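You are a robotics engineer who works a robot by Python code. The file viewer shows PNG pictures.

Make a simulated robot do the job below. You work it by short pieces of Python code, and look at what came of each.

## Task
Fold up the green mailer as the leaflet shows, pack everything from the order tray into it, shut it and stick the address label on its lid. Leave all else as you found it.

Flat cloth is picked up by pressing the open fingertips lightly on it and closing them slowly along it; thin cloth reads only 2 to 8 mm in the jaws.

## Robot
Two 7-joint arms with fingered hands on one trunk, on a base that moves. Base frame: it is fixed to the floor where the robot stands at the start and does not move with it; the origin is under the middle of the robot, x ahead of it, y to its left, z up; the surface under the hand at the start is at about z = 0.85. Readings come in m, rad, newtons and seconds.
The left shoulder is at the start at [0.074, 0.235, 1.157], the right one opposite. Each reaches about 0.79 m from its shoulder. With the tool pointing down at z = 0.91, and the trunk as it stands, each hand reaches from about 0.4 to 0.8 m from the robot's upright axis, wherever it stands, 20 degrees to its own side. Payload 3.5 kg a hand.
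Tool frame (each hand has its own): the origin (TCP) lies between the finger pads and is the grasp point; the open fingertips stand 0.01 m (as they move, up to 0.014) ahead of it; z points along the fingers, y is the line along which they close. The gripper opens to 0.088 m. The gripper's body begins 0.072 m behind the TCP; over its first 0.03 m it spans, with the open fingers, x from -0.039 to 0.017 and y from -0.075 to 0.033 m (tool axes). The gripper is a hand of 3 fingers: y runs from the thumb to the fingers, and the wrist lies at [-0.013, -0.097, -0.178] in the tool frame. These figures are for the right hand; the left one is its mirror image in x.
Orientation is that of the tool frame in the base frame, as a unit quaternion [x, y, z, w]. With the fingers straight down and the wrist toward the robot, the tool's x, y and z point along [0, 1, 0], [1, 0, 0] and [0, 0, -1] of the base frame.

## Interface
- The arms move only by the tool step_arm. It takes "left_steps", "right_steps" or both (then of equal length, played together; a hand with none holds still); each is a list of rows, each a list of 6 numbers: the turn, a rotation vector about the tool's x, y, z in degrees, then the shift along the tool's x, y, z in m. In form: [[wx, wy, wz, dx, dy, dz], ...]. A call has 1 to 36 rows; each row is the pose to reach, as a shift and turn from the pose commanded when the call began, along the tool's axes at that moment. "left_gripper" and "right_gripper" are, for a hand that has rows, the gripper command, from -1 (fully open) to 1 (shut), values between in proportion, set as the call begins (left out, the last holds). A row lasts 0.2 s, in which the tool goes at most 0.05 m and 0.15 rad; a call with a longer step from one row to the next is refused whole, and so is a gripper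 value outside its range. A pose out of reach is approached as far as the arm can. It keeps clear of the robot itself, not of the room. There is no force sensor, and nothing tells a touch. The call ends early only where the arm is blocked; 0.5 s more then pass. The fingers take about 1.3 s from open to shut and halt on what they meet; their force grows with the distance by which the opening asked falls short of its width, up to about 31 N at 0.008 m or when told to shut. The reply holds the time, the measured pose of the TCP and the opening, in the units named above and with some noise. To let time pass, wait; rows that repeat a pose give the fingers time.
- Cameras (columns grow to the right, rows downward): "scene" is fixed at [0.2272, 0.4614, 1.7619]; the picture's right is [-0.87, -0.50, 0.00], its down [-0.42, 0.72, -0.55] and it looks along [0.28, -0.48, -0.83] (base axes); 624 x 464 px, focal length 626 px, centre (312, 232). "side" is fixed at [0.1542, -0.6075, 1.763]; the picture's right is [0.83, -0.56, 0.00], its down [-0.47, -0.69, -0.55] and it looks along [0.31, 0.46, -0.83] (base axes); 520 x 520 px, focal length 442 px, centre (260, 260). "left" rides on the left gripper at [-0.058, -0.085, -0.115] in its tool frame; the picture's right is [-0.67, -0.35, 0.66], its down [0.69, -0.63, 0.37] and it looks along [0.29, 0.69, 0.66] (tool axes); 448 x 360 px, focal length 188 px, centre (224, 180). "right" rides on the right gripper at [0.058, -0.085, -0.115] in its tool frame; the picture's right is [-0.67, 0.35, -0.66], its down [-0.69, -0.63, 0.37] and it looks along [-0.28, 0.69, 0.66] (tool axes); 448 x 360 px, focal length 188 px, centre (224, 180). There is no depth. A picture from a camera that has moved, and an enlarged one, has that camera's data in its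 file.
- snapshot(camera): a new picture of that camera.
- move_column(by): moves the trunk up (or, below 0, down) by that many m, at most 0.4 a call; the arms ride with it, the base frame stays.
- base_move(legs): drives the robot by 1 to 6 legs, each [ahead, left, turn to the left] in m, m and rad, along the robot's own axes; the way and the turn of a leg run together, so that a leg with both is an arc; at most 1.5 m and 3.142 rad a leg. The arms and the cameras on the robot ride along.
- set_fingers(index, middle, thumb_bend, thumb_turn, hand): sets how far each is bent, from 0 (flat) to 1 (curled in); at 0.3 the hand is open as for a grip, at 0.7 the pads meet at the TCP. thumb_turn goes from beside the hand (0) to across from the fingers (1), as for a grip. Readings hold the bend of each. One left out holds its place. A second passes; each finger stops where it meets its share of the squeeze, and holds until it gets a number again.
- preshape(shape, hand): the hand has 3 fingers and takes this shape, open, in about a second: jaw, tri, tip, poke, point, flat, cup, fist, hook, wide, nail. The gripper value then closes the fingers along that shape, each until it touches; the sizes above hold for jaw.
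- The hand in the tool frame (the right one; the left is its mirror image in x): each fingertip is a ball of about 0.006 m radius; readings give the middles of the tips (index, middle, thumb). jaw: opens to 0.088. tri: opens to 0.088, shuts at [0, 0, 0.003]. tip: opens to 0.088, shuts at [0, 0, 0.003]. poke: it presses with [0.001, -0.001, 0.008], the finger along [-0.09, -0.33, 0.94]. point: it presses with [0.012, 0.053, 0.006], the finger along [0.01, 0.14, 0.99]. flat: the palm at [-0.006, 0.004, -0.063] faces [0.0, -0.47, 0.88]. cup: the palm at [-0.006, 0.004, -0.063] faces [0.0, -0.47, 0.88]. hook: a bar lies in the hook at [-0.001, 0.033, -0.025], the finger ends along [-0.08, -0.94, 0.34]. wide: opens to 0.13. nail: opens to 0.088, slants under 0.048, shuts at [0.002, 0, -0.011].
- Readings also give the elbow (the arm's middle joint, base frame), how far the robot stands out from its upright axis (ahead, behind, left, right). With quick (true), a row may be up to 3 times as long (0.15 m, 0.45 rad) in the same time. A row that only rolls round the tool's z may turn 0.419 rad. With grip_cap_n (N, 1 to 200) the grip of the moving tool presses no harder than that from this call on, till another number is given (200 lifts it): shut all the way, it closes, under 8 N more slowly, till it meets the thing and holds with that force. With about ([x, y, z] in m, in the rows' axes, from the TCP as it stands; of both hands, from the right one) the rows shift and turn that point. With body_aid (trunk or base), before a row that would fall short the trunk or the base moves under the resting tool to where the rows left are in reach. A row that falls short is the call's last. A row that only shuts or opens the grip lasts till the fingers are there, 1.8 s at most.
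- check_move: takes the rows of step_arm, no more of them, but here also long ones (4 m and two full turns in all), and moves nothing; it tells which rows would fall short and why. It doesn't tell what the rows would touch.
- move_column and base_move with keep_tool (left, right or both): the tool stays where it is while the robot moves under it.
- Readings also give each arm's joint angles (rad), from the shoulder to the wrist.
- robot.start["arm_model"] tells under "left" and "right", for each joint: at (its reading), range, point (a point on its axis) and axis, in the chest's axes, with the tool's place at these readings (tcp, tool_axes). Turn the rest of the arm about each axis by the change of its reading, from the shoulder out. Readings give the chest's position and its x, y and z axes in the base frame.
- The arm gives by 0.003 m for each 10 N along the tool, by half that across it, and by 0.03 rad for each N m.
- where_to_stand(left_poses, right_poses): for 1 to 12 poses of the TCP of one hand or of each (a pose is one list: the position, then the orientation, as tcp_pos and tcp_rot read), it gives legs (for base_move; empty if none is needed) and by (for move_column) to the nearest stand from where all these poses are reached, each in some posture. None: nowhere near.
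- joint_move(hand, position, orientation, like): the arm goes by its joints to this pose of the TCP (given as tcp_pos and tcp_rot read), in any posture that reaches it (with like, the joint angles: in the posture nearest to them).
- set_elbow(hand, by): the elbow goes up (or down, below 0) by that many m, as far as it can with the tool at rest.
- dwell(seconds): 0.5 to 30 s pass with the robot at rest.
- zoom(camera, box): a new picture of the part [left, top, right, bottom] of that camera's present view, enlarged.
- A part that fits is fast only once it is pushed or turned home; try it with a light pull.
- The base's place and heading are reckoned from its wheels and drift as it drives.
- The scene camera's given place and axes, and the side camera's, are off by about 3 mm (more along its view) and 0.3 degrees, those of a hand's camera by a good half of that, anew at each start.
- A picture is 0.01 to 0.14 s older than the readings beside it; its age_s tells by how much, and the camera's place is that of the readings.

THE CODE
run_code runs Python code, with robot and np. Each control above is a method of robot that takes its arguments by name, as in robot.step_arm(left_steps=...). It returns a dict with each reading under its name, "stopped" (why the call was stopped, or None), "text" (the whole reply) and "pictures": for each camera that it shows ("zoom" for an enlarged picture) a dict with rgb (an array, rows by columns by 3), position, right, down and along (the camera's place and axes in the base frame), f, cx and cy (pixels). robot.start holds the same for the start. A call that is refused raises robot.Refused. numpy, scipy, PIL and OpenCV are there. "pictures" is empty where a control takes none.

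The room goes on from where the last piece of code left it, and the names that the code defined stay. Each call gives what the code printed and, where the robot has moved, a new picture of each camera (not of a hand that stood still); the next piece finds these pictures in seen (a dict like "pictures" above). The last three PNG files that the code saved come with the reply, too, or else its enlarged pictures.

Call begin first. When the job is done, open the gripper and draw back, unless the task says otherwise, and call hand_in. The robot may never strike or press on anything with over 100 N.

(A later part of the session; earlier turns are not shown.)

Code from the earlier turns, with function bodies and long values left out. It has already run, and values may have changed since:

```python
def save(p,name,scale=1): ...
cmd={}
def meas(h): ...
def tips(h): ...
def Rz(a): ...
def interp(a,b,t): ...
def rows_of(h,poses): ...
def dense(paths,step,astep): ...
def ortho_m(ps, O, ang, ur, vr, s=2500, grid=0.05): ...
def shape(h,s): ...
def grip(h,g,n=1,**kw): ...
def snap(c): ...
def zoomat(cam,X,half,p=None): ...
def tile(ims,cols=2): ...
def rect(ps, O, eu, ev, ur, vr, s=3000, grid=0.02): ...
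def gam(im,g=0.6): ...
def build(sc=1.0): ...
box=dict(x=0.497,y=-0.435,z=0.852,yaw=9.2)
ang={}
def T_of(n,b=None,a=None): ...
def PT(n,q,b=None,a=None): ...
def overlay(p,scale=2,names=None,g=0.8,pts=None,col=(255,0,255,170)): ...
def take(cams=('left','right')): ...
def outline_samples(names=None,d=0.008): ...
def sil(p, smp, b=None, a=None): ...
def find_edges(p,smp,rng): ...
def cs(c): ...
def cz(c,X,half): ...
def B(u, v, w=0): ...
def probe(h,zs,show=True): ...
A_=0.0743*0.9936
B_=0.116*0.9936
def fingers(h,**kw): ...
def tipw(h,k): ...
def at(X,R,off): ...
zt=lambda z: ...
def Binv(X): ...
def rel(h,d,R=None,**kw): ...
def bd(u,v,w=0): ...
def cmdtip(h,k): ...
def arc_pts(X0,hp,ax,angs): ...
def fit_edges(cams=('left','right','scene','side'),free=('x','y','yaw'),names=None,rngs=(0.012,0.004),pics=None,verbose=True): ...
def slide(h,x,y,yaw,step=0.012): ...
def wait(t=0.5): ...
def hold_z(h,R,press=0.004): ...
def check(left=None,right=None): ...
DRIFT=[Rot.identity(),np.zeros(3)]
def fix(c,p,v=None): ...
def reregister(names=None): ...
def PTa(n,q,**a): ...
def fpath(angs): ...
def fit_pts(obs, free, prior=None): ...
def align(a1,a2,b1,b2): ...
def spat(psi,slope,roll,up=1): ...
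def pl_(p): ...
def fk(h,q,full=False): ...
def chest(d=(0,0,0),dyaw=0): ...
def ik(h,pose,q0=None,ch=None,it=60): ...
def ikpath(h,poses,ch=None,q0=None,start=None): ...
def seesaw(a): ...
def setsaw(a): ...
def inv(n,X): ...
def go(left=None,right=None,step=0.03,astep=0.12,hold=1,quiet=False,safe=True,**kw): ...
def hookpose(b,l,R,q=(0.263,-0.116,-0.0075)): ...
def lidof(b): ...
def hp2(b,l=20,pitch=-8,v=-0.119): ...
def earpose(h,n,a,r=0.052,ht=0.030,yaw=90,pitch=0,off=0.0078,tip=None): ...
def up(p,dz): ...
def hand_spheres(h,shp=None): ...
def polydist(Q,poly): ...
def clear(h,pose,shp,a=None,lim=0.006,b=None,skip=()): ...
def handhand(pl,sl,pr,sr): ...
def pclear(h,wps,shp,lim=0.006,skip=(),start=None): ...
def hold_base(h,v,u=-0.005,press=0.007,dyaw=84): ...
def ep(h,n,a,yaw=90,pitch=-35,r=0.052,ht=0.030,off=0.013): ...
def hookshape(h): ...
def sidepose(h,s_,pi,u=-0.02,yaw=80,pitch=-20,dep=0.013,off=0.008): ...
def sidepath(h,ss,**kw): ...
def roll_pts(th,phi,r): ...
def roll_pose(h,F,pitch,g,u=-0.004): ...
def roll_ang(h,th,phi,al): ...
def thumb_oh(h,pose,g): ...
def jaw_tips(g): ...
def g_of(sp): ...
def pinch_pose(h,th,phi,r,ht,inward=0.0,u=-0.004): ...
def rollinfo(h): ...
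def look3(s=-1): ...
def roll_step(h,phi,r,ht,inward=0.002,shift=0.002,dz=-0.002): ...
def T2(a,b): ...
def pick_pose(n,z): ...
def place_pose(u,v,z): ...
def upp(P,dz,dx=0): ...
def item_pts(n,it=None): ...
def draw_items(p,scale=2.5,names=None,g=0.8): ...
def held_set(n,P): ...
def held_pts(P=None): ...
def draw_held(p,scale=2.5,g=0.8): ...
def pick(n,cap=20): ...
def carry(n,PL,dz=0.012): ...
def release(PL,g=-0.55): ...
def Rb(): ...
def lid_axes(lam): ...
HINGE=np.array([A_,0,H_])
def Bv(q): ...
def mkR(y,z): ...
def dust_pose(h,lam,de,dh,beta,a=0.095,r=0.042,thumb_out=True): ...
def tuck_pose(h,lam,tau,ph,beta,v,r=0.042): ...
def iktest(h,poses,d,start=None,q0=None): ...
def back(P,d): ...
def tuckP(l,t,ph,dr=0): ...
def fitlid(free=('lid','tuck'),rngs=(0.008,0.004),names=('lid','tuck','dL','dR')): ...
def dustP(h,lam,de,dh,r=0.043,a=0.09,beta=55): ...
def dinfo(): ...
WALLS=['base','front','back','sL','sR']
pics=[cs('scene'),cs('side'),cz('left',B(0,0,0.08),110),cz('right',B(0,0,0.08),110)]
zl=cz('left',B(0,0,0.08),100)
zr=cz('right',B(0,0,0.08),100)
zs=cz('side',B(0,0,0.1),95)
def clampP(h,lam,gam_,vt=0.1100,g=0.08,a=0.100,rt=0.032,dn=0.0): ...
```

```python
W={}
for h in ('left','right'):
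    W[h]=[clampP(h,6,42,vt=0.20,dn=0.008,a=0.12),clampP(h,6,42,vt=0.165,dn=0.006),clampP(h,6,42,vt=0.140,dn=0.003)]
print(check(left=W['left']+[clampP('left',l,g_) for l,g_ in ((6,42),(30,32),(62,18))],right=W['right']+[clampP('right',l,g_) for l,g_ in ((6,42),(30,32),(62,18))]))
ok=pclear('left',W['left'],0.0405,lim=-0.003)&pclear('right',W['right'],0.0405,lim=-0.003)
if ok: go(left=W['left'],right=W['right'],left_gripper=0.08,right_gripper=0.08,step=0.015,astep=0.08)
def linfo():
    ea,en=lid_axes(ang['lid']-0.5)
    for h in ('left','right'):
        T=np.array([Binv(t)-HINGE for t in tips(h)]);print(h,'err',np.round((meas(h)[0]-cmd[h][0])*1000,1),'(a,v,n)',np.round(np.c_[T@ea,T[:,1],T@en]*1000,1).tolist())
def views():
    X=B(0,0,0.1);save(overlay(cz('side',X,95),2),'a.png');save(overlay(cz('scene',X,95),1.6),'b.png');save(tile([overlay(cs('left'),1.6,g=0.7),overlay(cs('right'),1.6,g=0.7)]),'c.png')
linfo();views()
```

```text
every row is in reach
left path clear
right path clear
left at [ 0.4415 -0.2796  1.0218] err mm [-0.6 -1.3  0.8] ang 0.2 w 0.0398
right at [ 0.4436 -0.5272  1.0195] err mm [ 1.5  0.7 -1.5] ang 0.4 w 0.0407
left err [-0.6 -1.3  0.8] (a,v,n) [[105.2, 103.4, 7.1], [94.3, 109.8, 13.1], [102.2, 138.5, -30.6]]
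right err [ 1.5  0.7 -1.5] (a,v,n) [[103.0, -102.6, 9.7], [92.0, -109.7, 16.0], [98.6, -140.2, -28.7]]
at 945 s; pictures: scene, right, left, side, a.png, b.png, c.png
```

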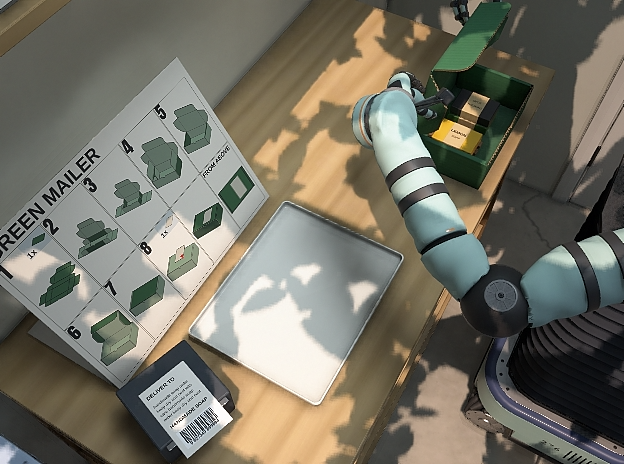

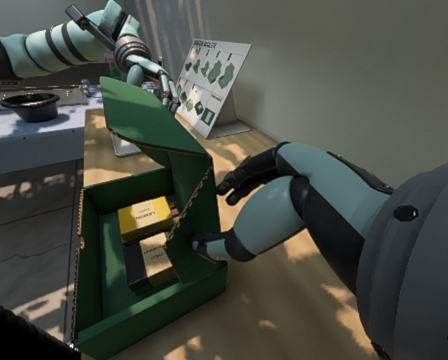

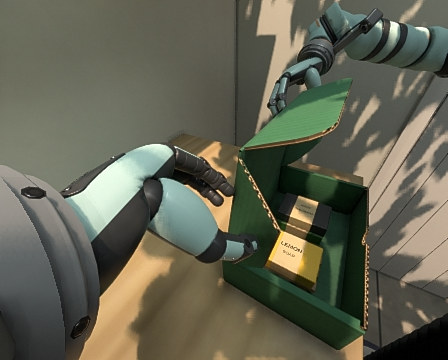

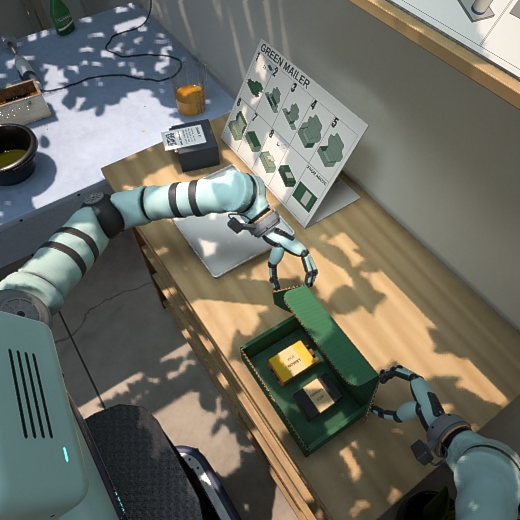

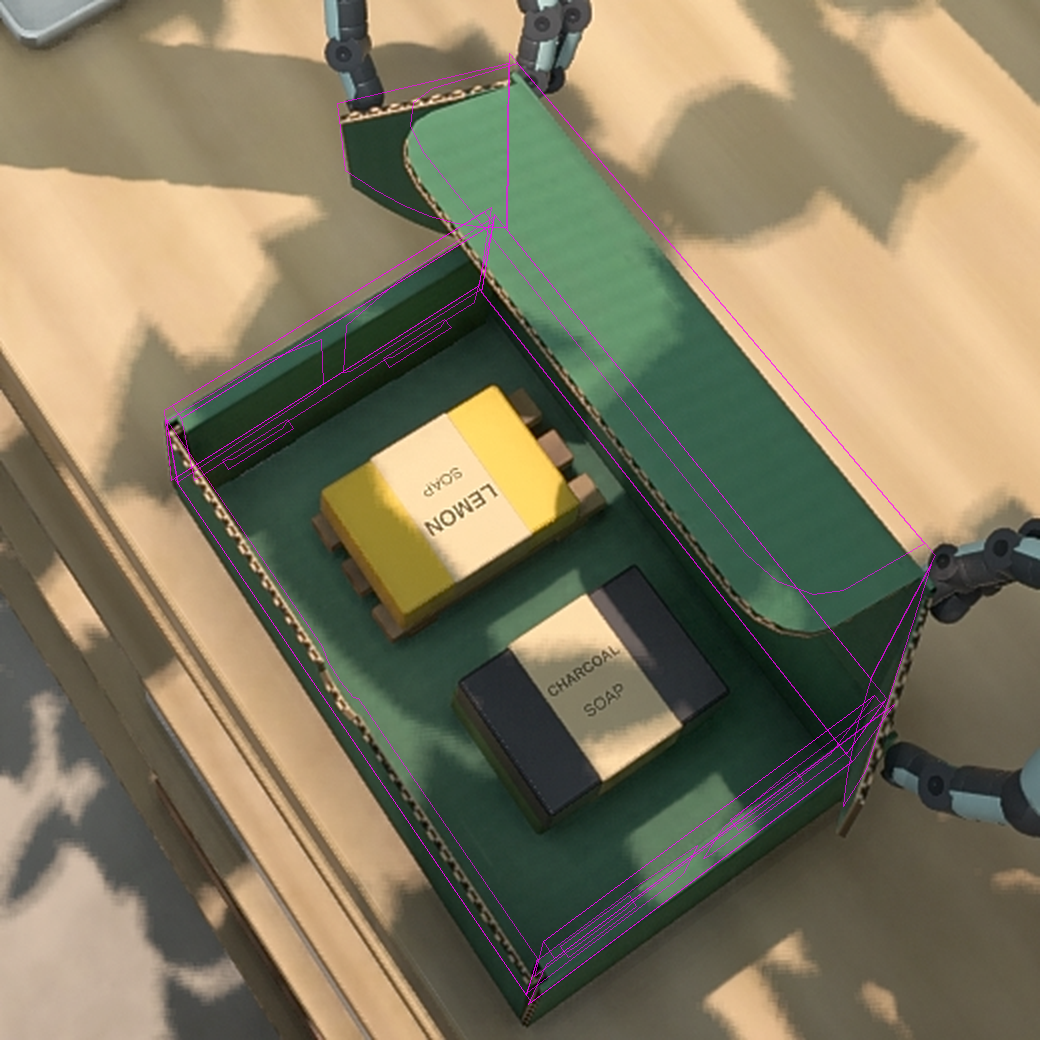

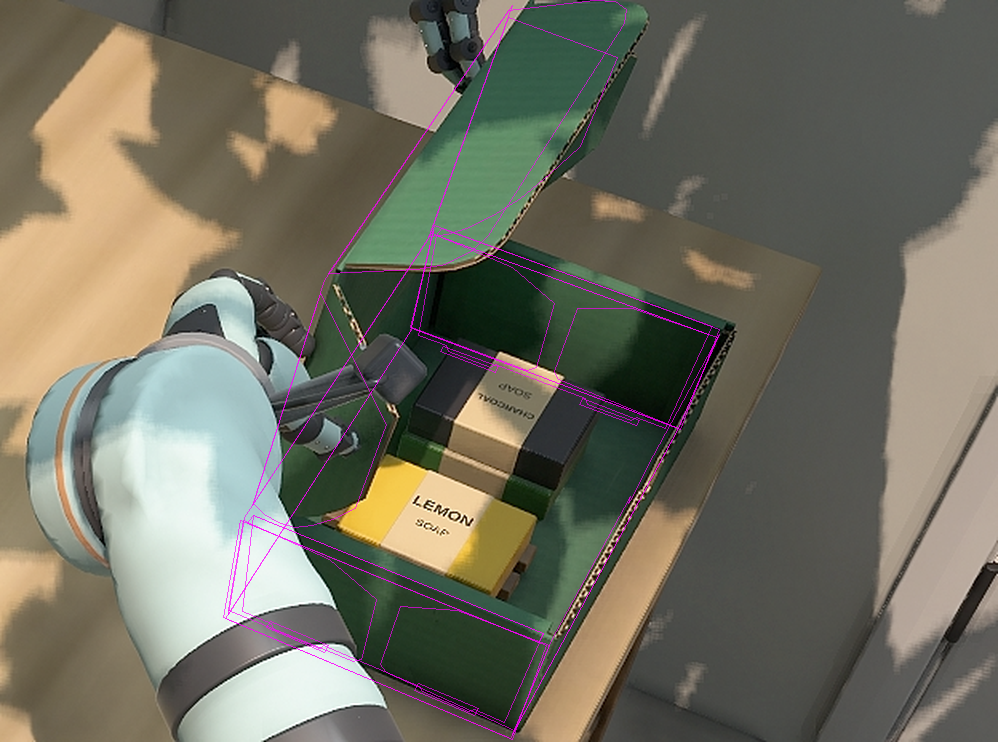

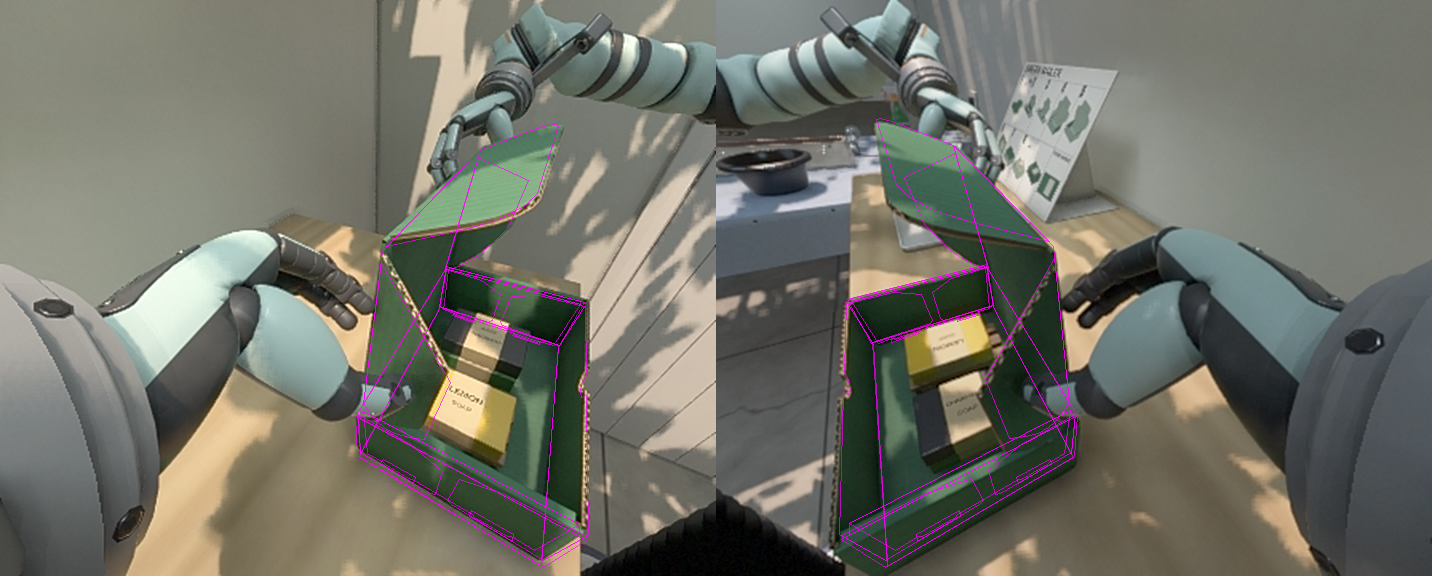

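```python
_os=outline_samples
def outline_samples(names=None,d=0.008):
    if names!='solid': return _os(names,d)
    out=[];ex=np.array([1.,0,0]);ey=np.array([0,1.,0]);e=0.0008
    for s,n in ((1,'sL'),(-1,'sR')):
        for u in np.arange(-0.066,0.067,0.006):
            out.append(('base',np.array([u,s*(B_+e),0]),ex,s*ey))
            out.append((n,np.array([u,s*(0.1844+e),0]),ex,s*ey))
        for v in np.arange(B_+0.008,0.178,0.006): out.append((n,np.array([A_,s*v,0]),ey,ex))
    for v in np.arange(-0.105,0.106,0.006):
        out.append(('base',np.array([-A_-e,v,0]),ey,-ex));out.append(('base',np.array([A_+e,v,0]),ey,ex))
    return out
def refit(lidfree=('lid',),cams=('side','scene','left','right'),rng=0.009):
    X=B(0,0,0.08);pics=[cz(c,X,{'side':100,'scene':100}.get(c,120)) for c in cams]
    fit_edges(pics=pics,names='solid',rngs=(rng,0.005,0.003))
    if lidfree: fit_edges(pics=pics,free=lidfree,names=['lid','tuck','dL','dR'],rngs=(0.008,0.004))
    return pics
box.update(x=0.384,y=-0.408,yaw=-0.8)
pics=refit(('lid','tuck','dL','dR'))
linfo();views()
```

```text
{'x': 0.3827, 'y': -0.4095, 'z': 0.8515, 'yaw': -0.7739, 'pitch': 0.0} {'front': 88, 'back': 89.5, 'lid': 5.7, 'feR': 90, 'beR': 90, 'feL': 90, 'beL': 90, 'sL': 90, 'pL': 90, 'iL': 90, 'sR': 90, 'pR': 90, 'iR': 90, 'tuck': 58, 'dL': 58, 'dR': 57} med 0.36 [49, 14, 20, 29]
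{'x': 0.3827, 'y': -0.4095, 'z': 0.8515, 'yaw': -0.7739, 'pitch': 0.0} {'front': 88, 'back': 89.5, 'lid': 5.9, 'feR': 90, 'beR': 90, 'feL': 90, 'beL': 90, 'sL': 90, 'pL': 90, 'iL': 90, 'sR': 90, 'pR': 90, 'iR': 90, 'tuck': 56.5, 'dL': 55.7, 'dR': 61.7} med 0.62 [21, 9, 10]
left err [-0.6 -1.3  0.8] (a,v,n) [[105.0, 110.7, 9.2], [94.1, 117.2, 15.1], [102.2, 145.4, -28.9]]
right err [ 1.5  0.7 -1.5] (a,v,n) [[102.5, -95.1, 14.6], [91.5, -102.2, 20.9], [98.2, -133.3, -23.3]]
at 945 s; pictures: a.png, b.png, c.png
```

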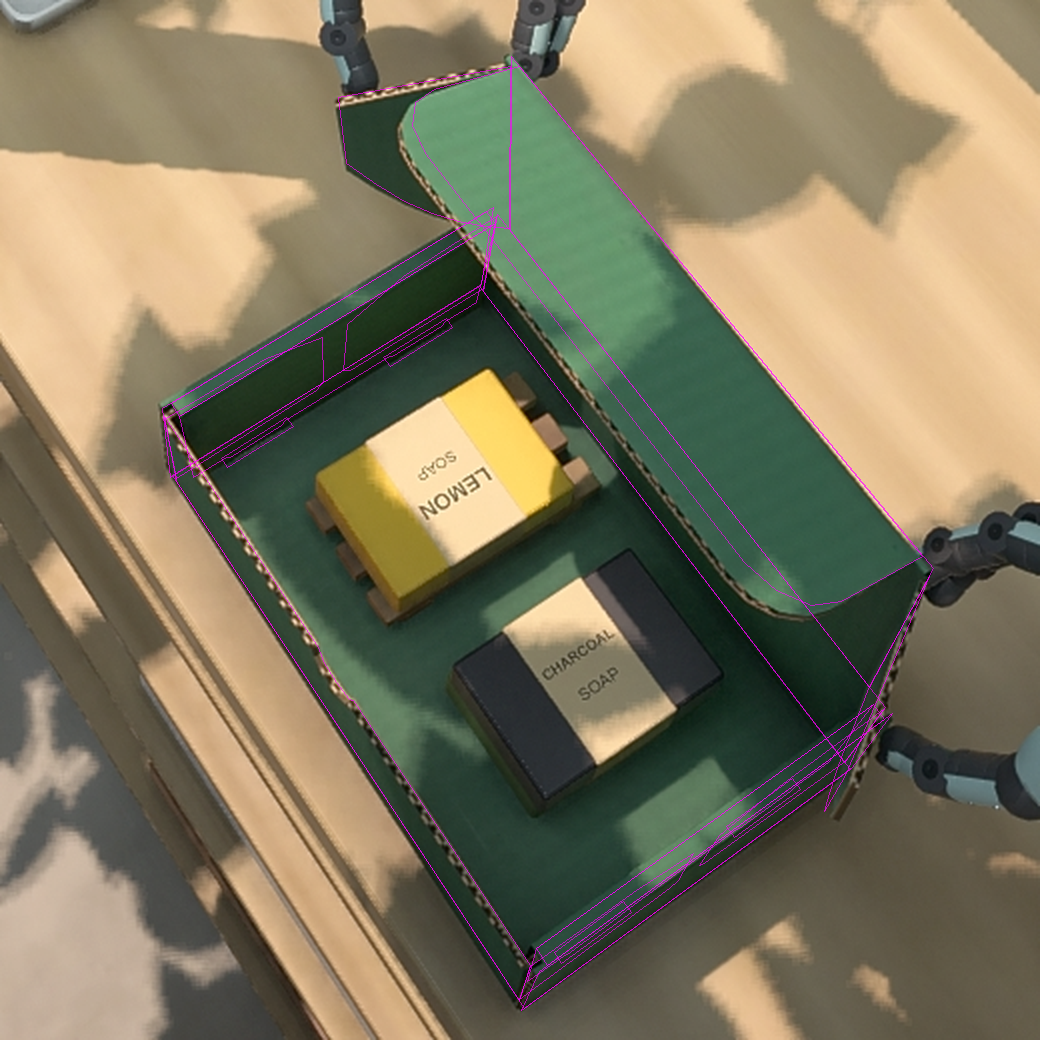

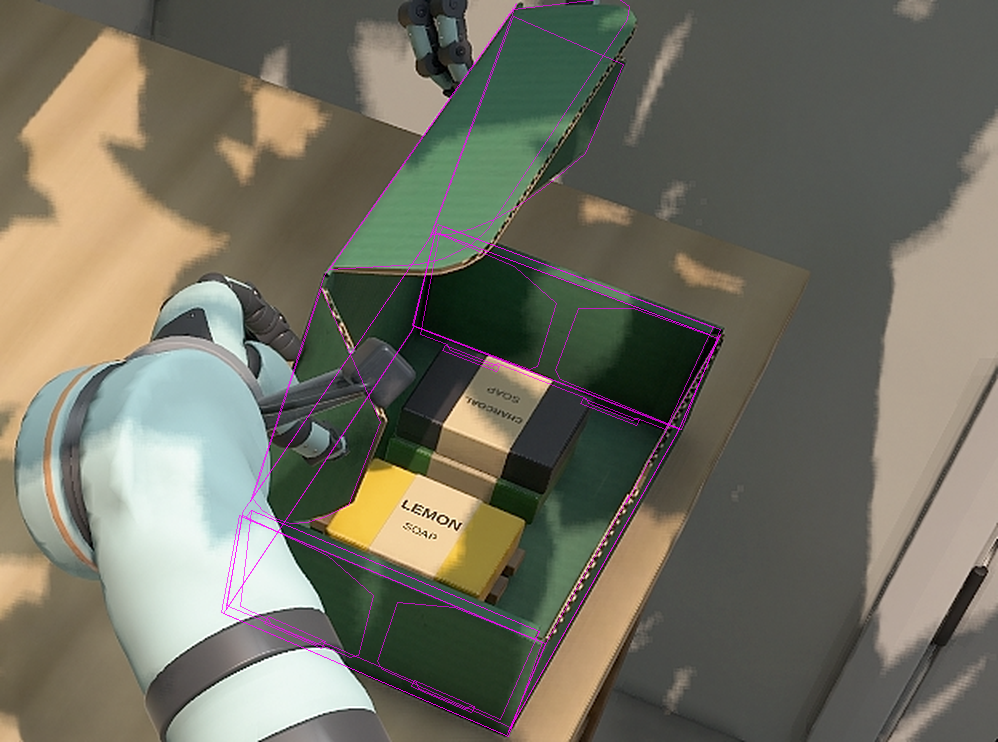

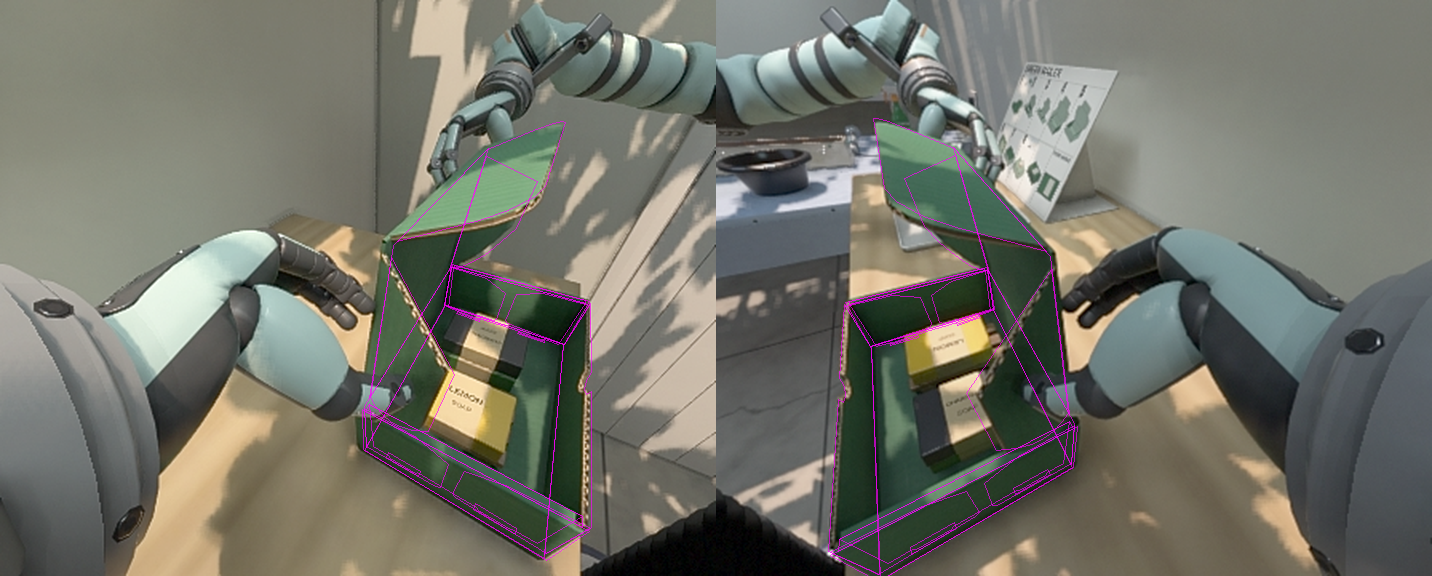

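```python
bfix=dict(box)
zl=cs('left');zr=cs('right');X=B(0,0,0.09)
zl=cz('left',X,130);zr=cz('right',X,130)
fit_edges(pics=[zl,zr],names='solid',rngs=(0.006,0.004))
ang.update(lid=6.5,tuck=60,dL=57,dR=58)
save(overlay(zl,2.5,g=0.65),'a.png');save(overlay(zr,2.5,g=0.65),'b.png');linfo()
```

```text
{'x': 0.3877, 'y': -0.4088, 'z': 0.8515, 'yaw': -1.5845, 'pitch': 0.0} {'front': 88, 'back': 89.5, 'lid': 5.9, 'feR': 90, 'beR': 90, 'feL': 90, 'beL': 90, 'sL': 90, 'pL': 90, 'iL': 90, 'sR': 90, 'pR': 90, 'iR': 90, 'tuck': 56.5, 'dL': 55.7, 'dR': 61.7} med 0.32 [27, 30]
left err [-0.6 -1.3  0.8] (a,v,n) [[105.6, 110.9, 3.8], [94.7, 117.5, 9.5], [103.2, 145.1, -34.9]]
right err [ 1.5  0.7 -1.5] (a,v,n) [[102.7, -94.8, 12.1], [91.6, -101.8, 18.4], [98.8, -133.6, -25.4]]
at 945 s; pictures: a.png, b.png
```

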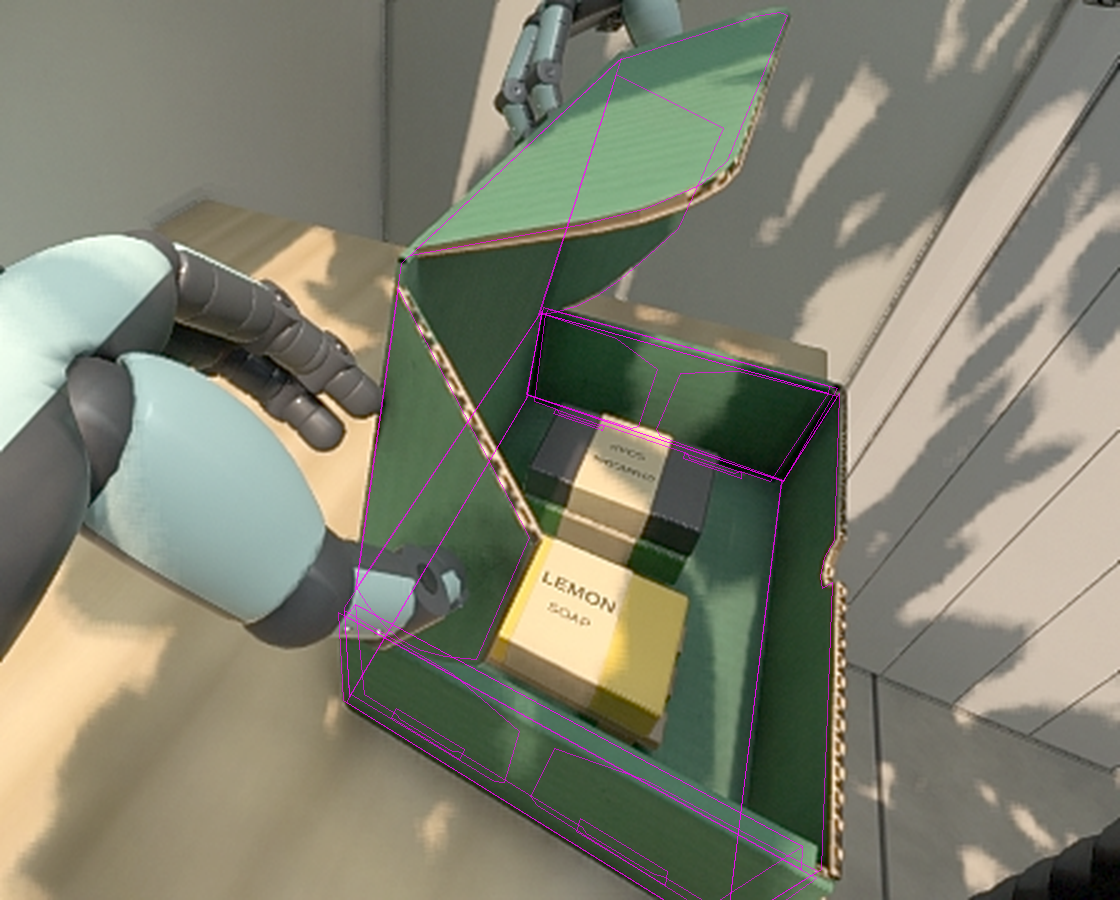

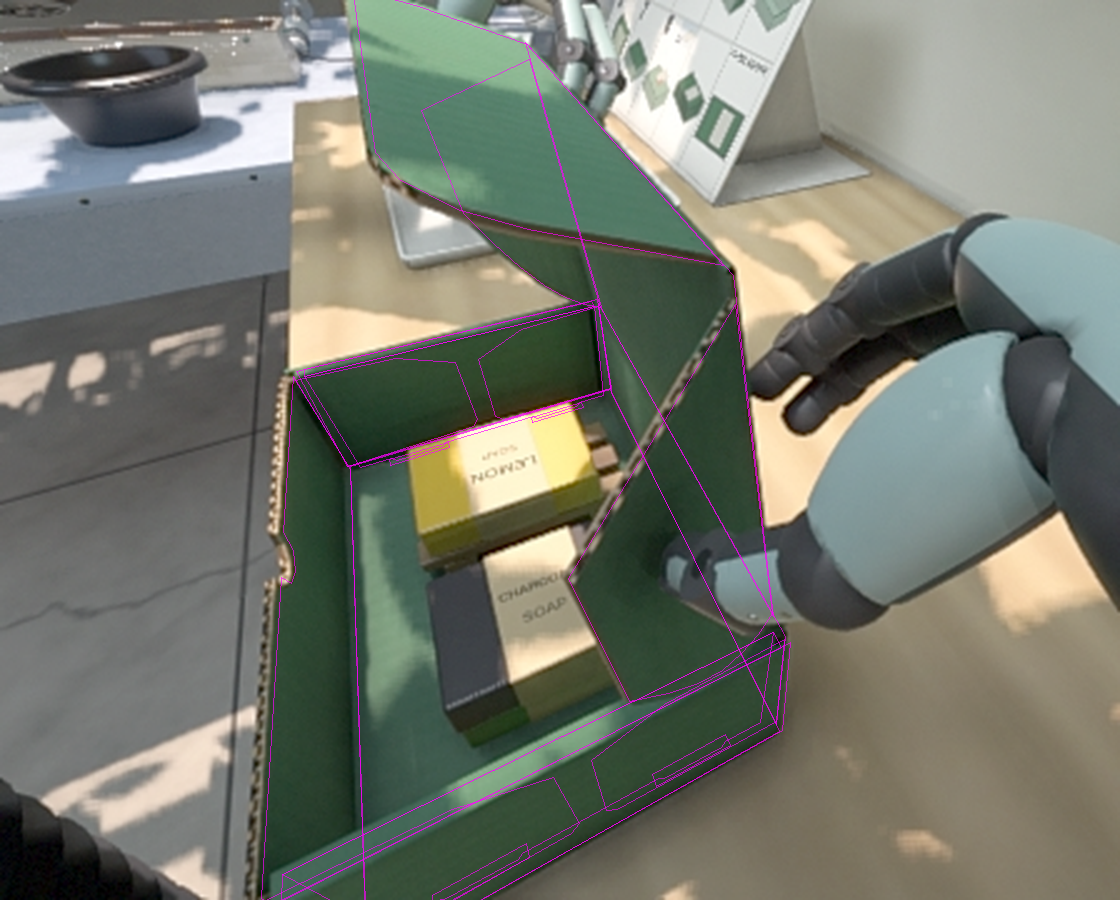

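```python
box.update(x=0.386,y=-0.4088,yaw=-1.3);ang.update(lid=5.8)
R_=Rz(box['yaw']-bfix['yaw']);t_=np.array([box['x'],box['y'],0])-R_.apply([bfix['x'],bfix['y'],0])
D1=[DRIFT[0],DRIFT[1].copy()]
DRIFT[1]=DRIFT[1]+np.array([0.002,0.0005,0])
go(left=[clampP('left',5.5,42,vt=0.146,dn=0.007),clampP('left',5.5,42,vt=0.136,dn=0.005)],right=[clampP('right',5.5,42,vt=0.138,dn=0.005),clampP('right',5.5,42,vt=0.136,dn=0.005)],step=0.006,quiet=True);linfo()
go(left=clampP('left',5.5,42,vt=0.1085,dn=0.003),right=clampP('right',5.5,42,vt=0.1085,dn=0.003),step=0.005,quiet=True)
ang.update(dL=90,dR=90);linfo();views()
```

```text
left err [ 0.3 -2.5  0.5] (a,v,n) [[104.3, 97.9, 11.6], [93.8, 104.6, 17.0], [101.0, 134.4, -26.2]]
right err [ 0.8 -1.9 -0.7] (a,v,n) [[103.8, -101.3, 12.3], [92.7, -108.4, 18.4], [99.6, -138.9, -26.3]]
left err [-0.3 -0.9  0.9] (a,v,n) [[104.6, 70.5, 10.1], [94.2, 78.6, 14.4], [100.6, 109.0, -30.4]]
right err [ 0.1 -2.  -0.3] (a,v,n) [[104.3, -73.8, 9.6], [93.2, -80.9, 15.7], [100.1, -111.6, -30.5]]
at 949 s; pictures: scene, right, left, side, a.png, b.png, c.png
```

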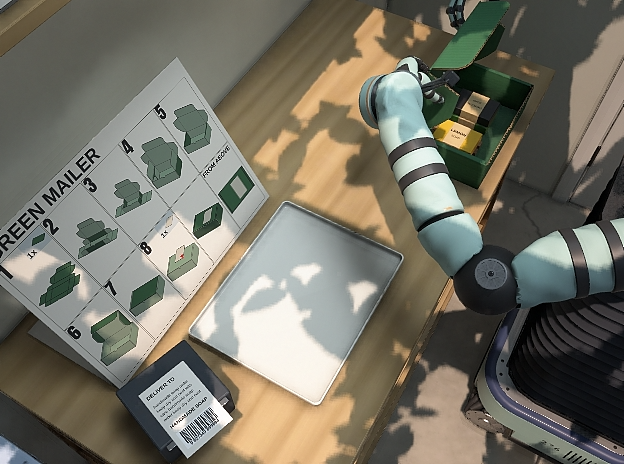

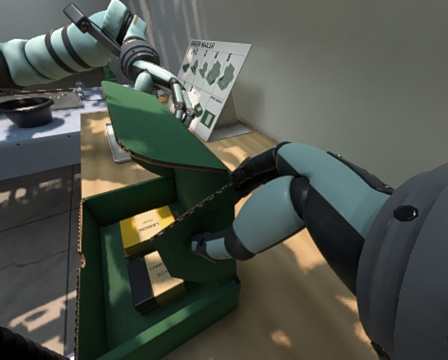

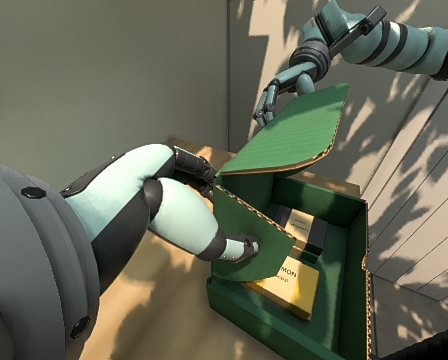

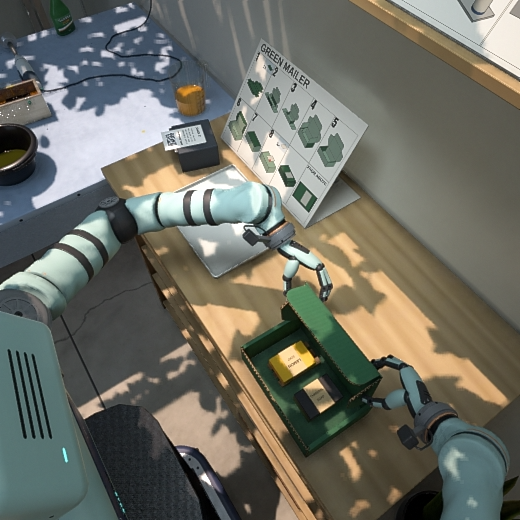

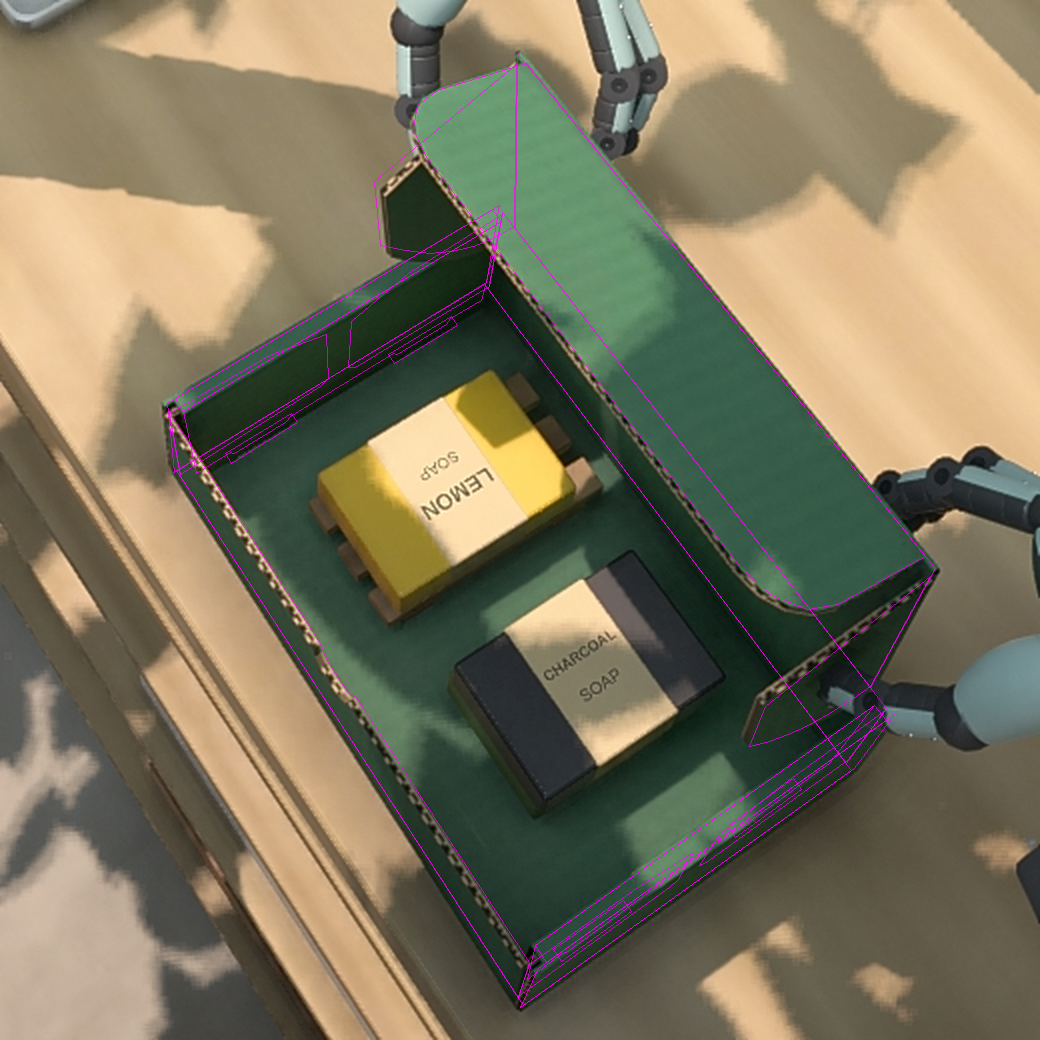

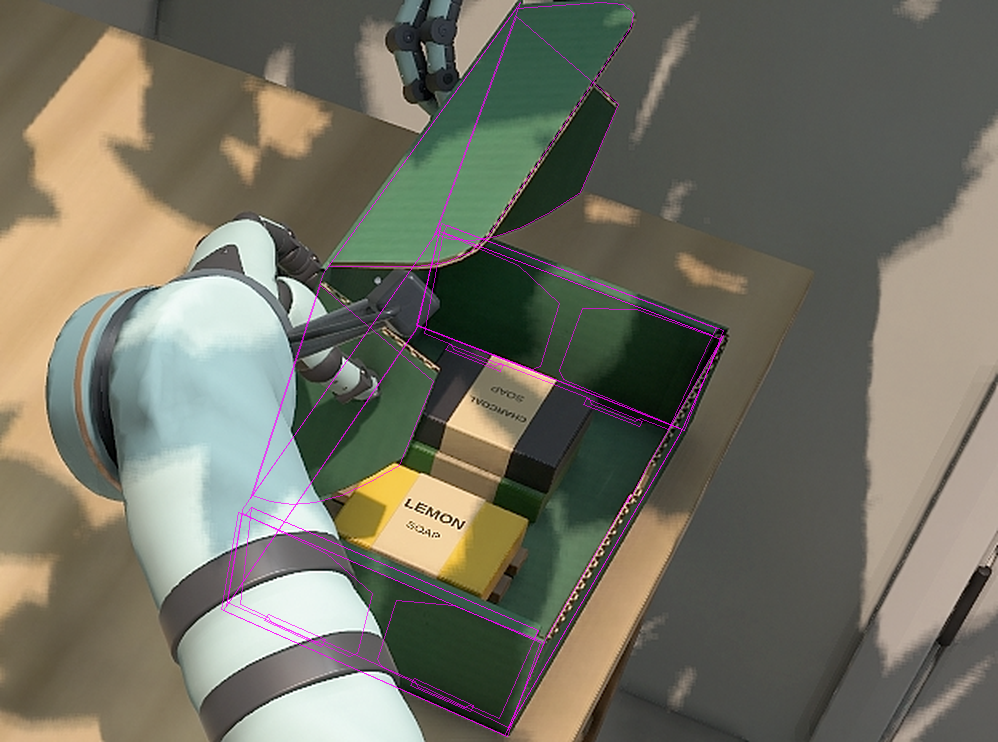

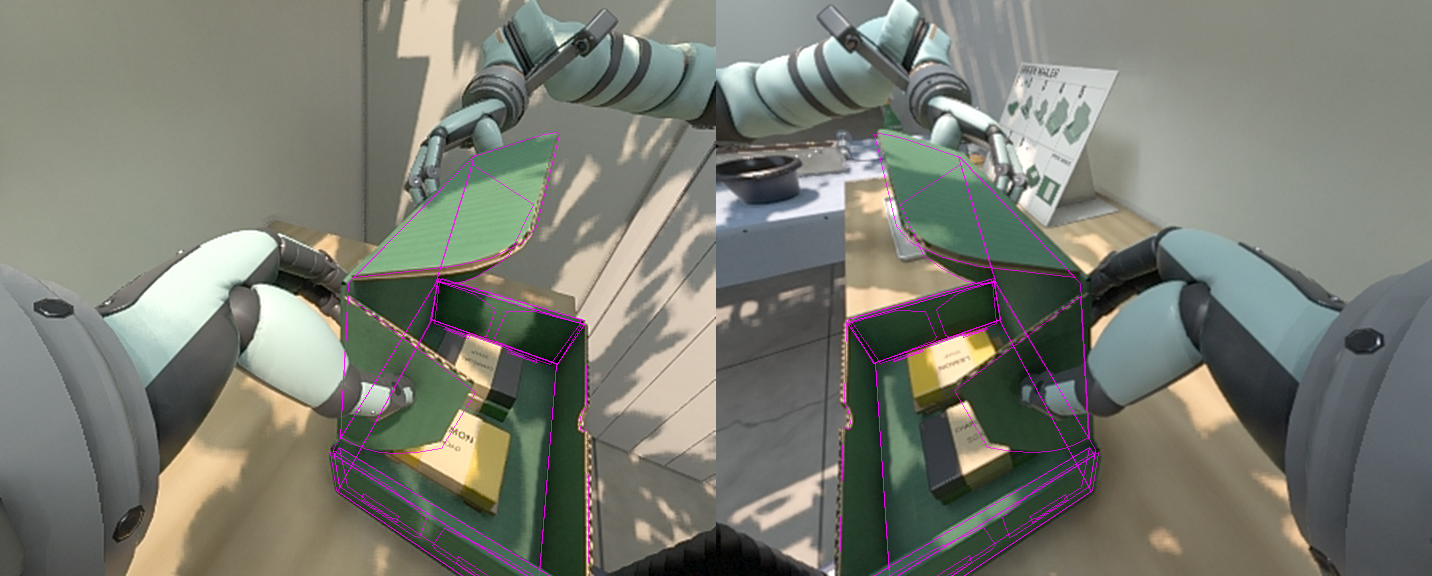

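```python
def gam_of(l): return 42-(l-6)*24/56
def lower(ls,vl=0.1090,vr=0.1075,dn=0.001):
    go(left=[clampP('left',l,gam_of(l),vt=vl,dn=dn) for l in ls],right=[clampP('right',l,gam_of(l),vt=vr,dn=dn) for l in ls],step=0.006,astep=0.05,quiet=True)
    ang['lid']=ls[-1]
lower([10,16,22,28,34,40]);linfo();views()
```

```text
left err [-1.5 -2.   1.7] (a,v,n) [[106.3, 71.1, 6.3], [94.3, 75.9, 10.3], [102.4, 107.6, -31.4]]
right err [ 0.1 -2.4 -0.9] (a,v,n) [[104.5, -73.6, 6.8], [91.4, -78.2, 11.0], [99.3, -110.2, -33.1]]
at 952 s; pictures: scene, right, left, side, a.png, b.png, c.png
```

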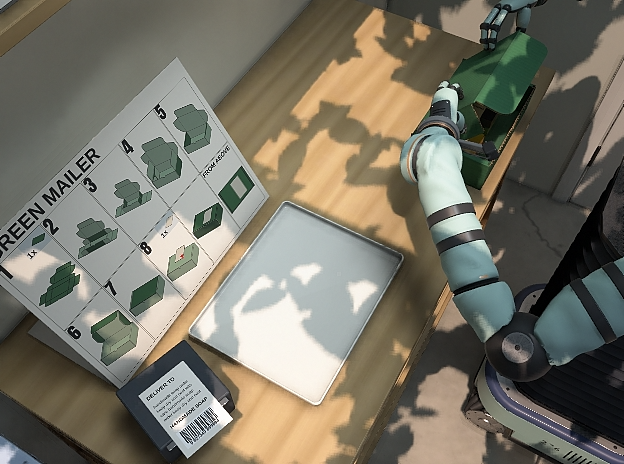

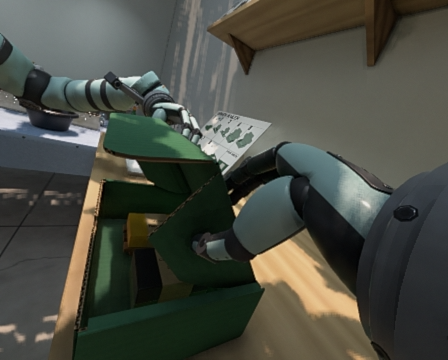

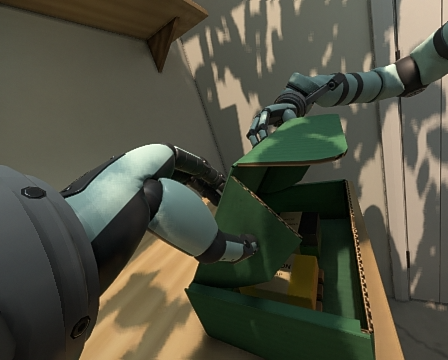

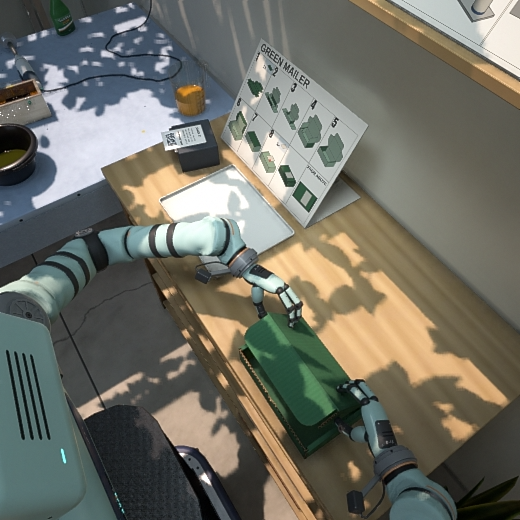

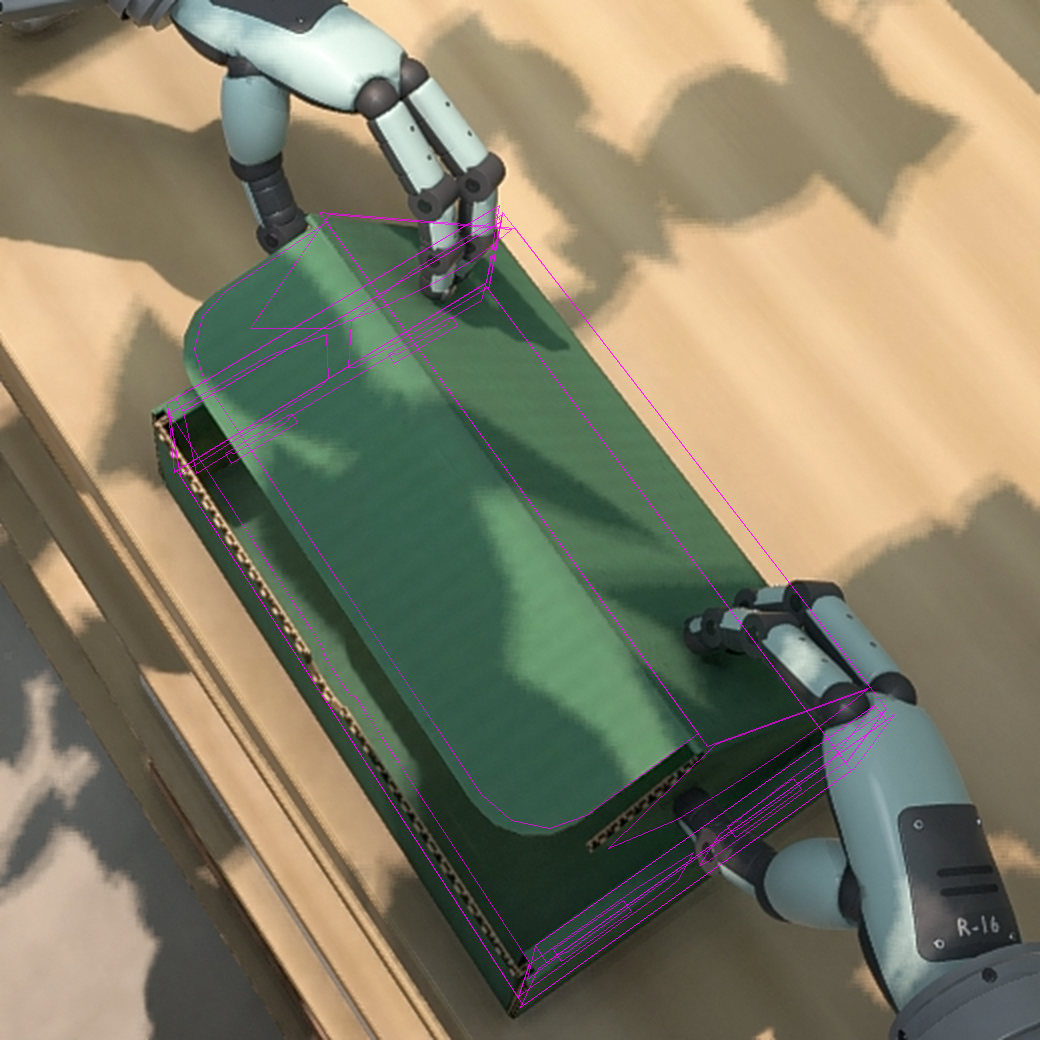

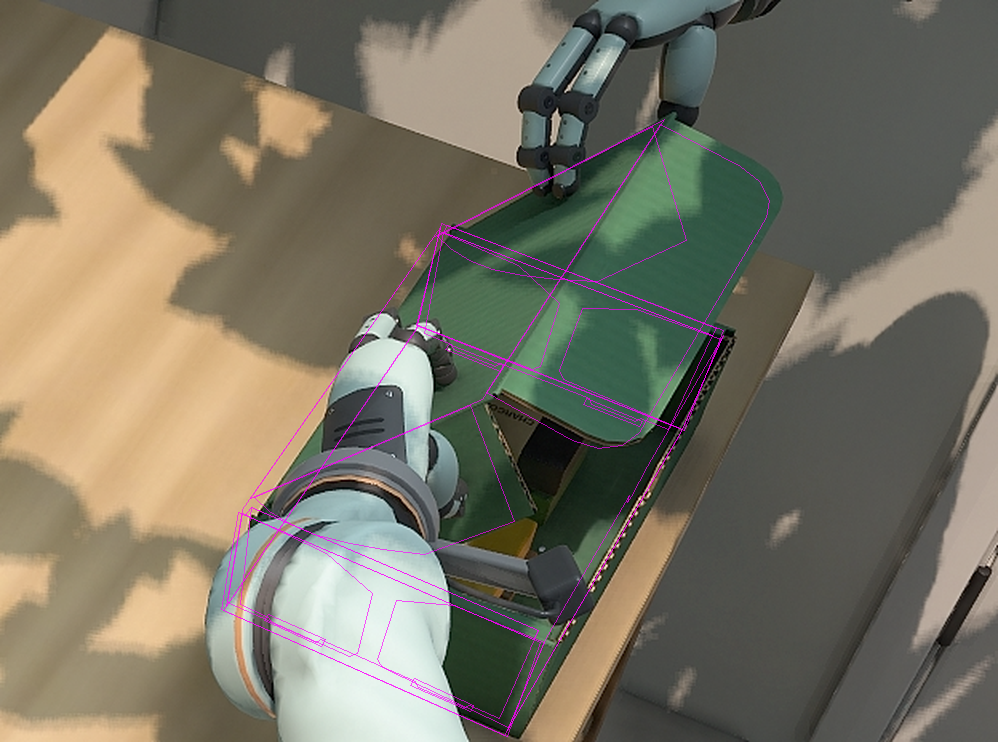

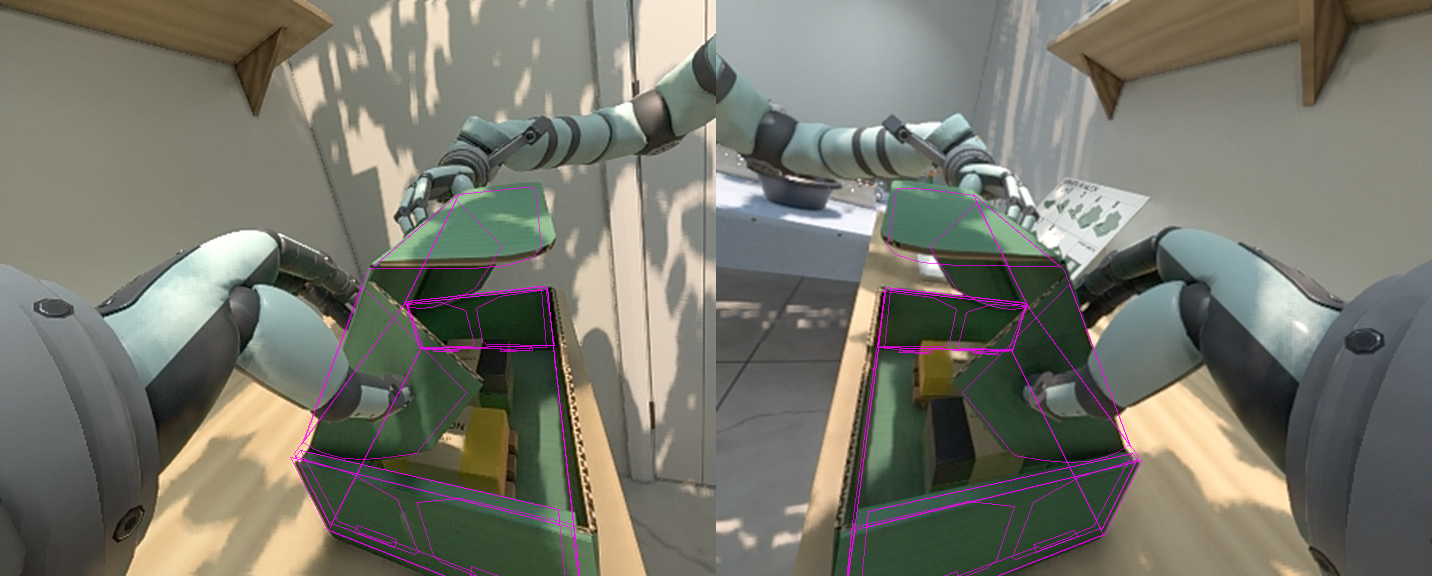

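```python
box['x']-=0.0045
def lower(ls,vl=0.1095,vr=0.1075,dn=0.001,a=0.096):
    go(left=[clampP('left',l,gam_of(l),vt=vl,dn=dn,a=a) for l in ls],right=[clampP('right',l,gam_of(l),vt=vr,dn=dn,a=a) for l in ls],step=0.006,astep=0.05,quiet=True)
    ang['lid']=ls[-1]
lower([45,50,55,60]);linfo();views()
```

```text
left err [ 0.6 -2.7 -1.4] (a,v,n) [[99.5, 70.1, 6.4], [86.3, 74.2, 8.2], [94.7, 107.7, -32.1]]
right err [-0.9 -2.4  0.1] (a,v,n) [[101.5, -73.3, 5.8], [88.3, -76.8, 9.9], [97.0, -110.3, -32.8]]
at 954 s; pictures: scene, right, left, side, a.png, b.png, c.png
```

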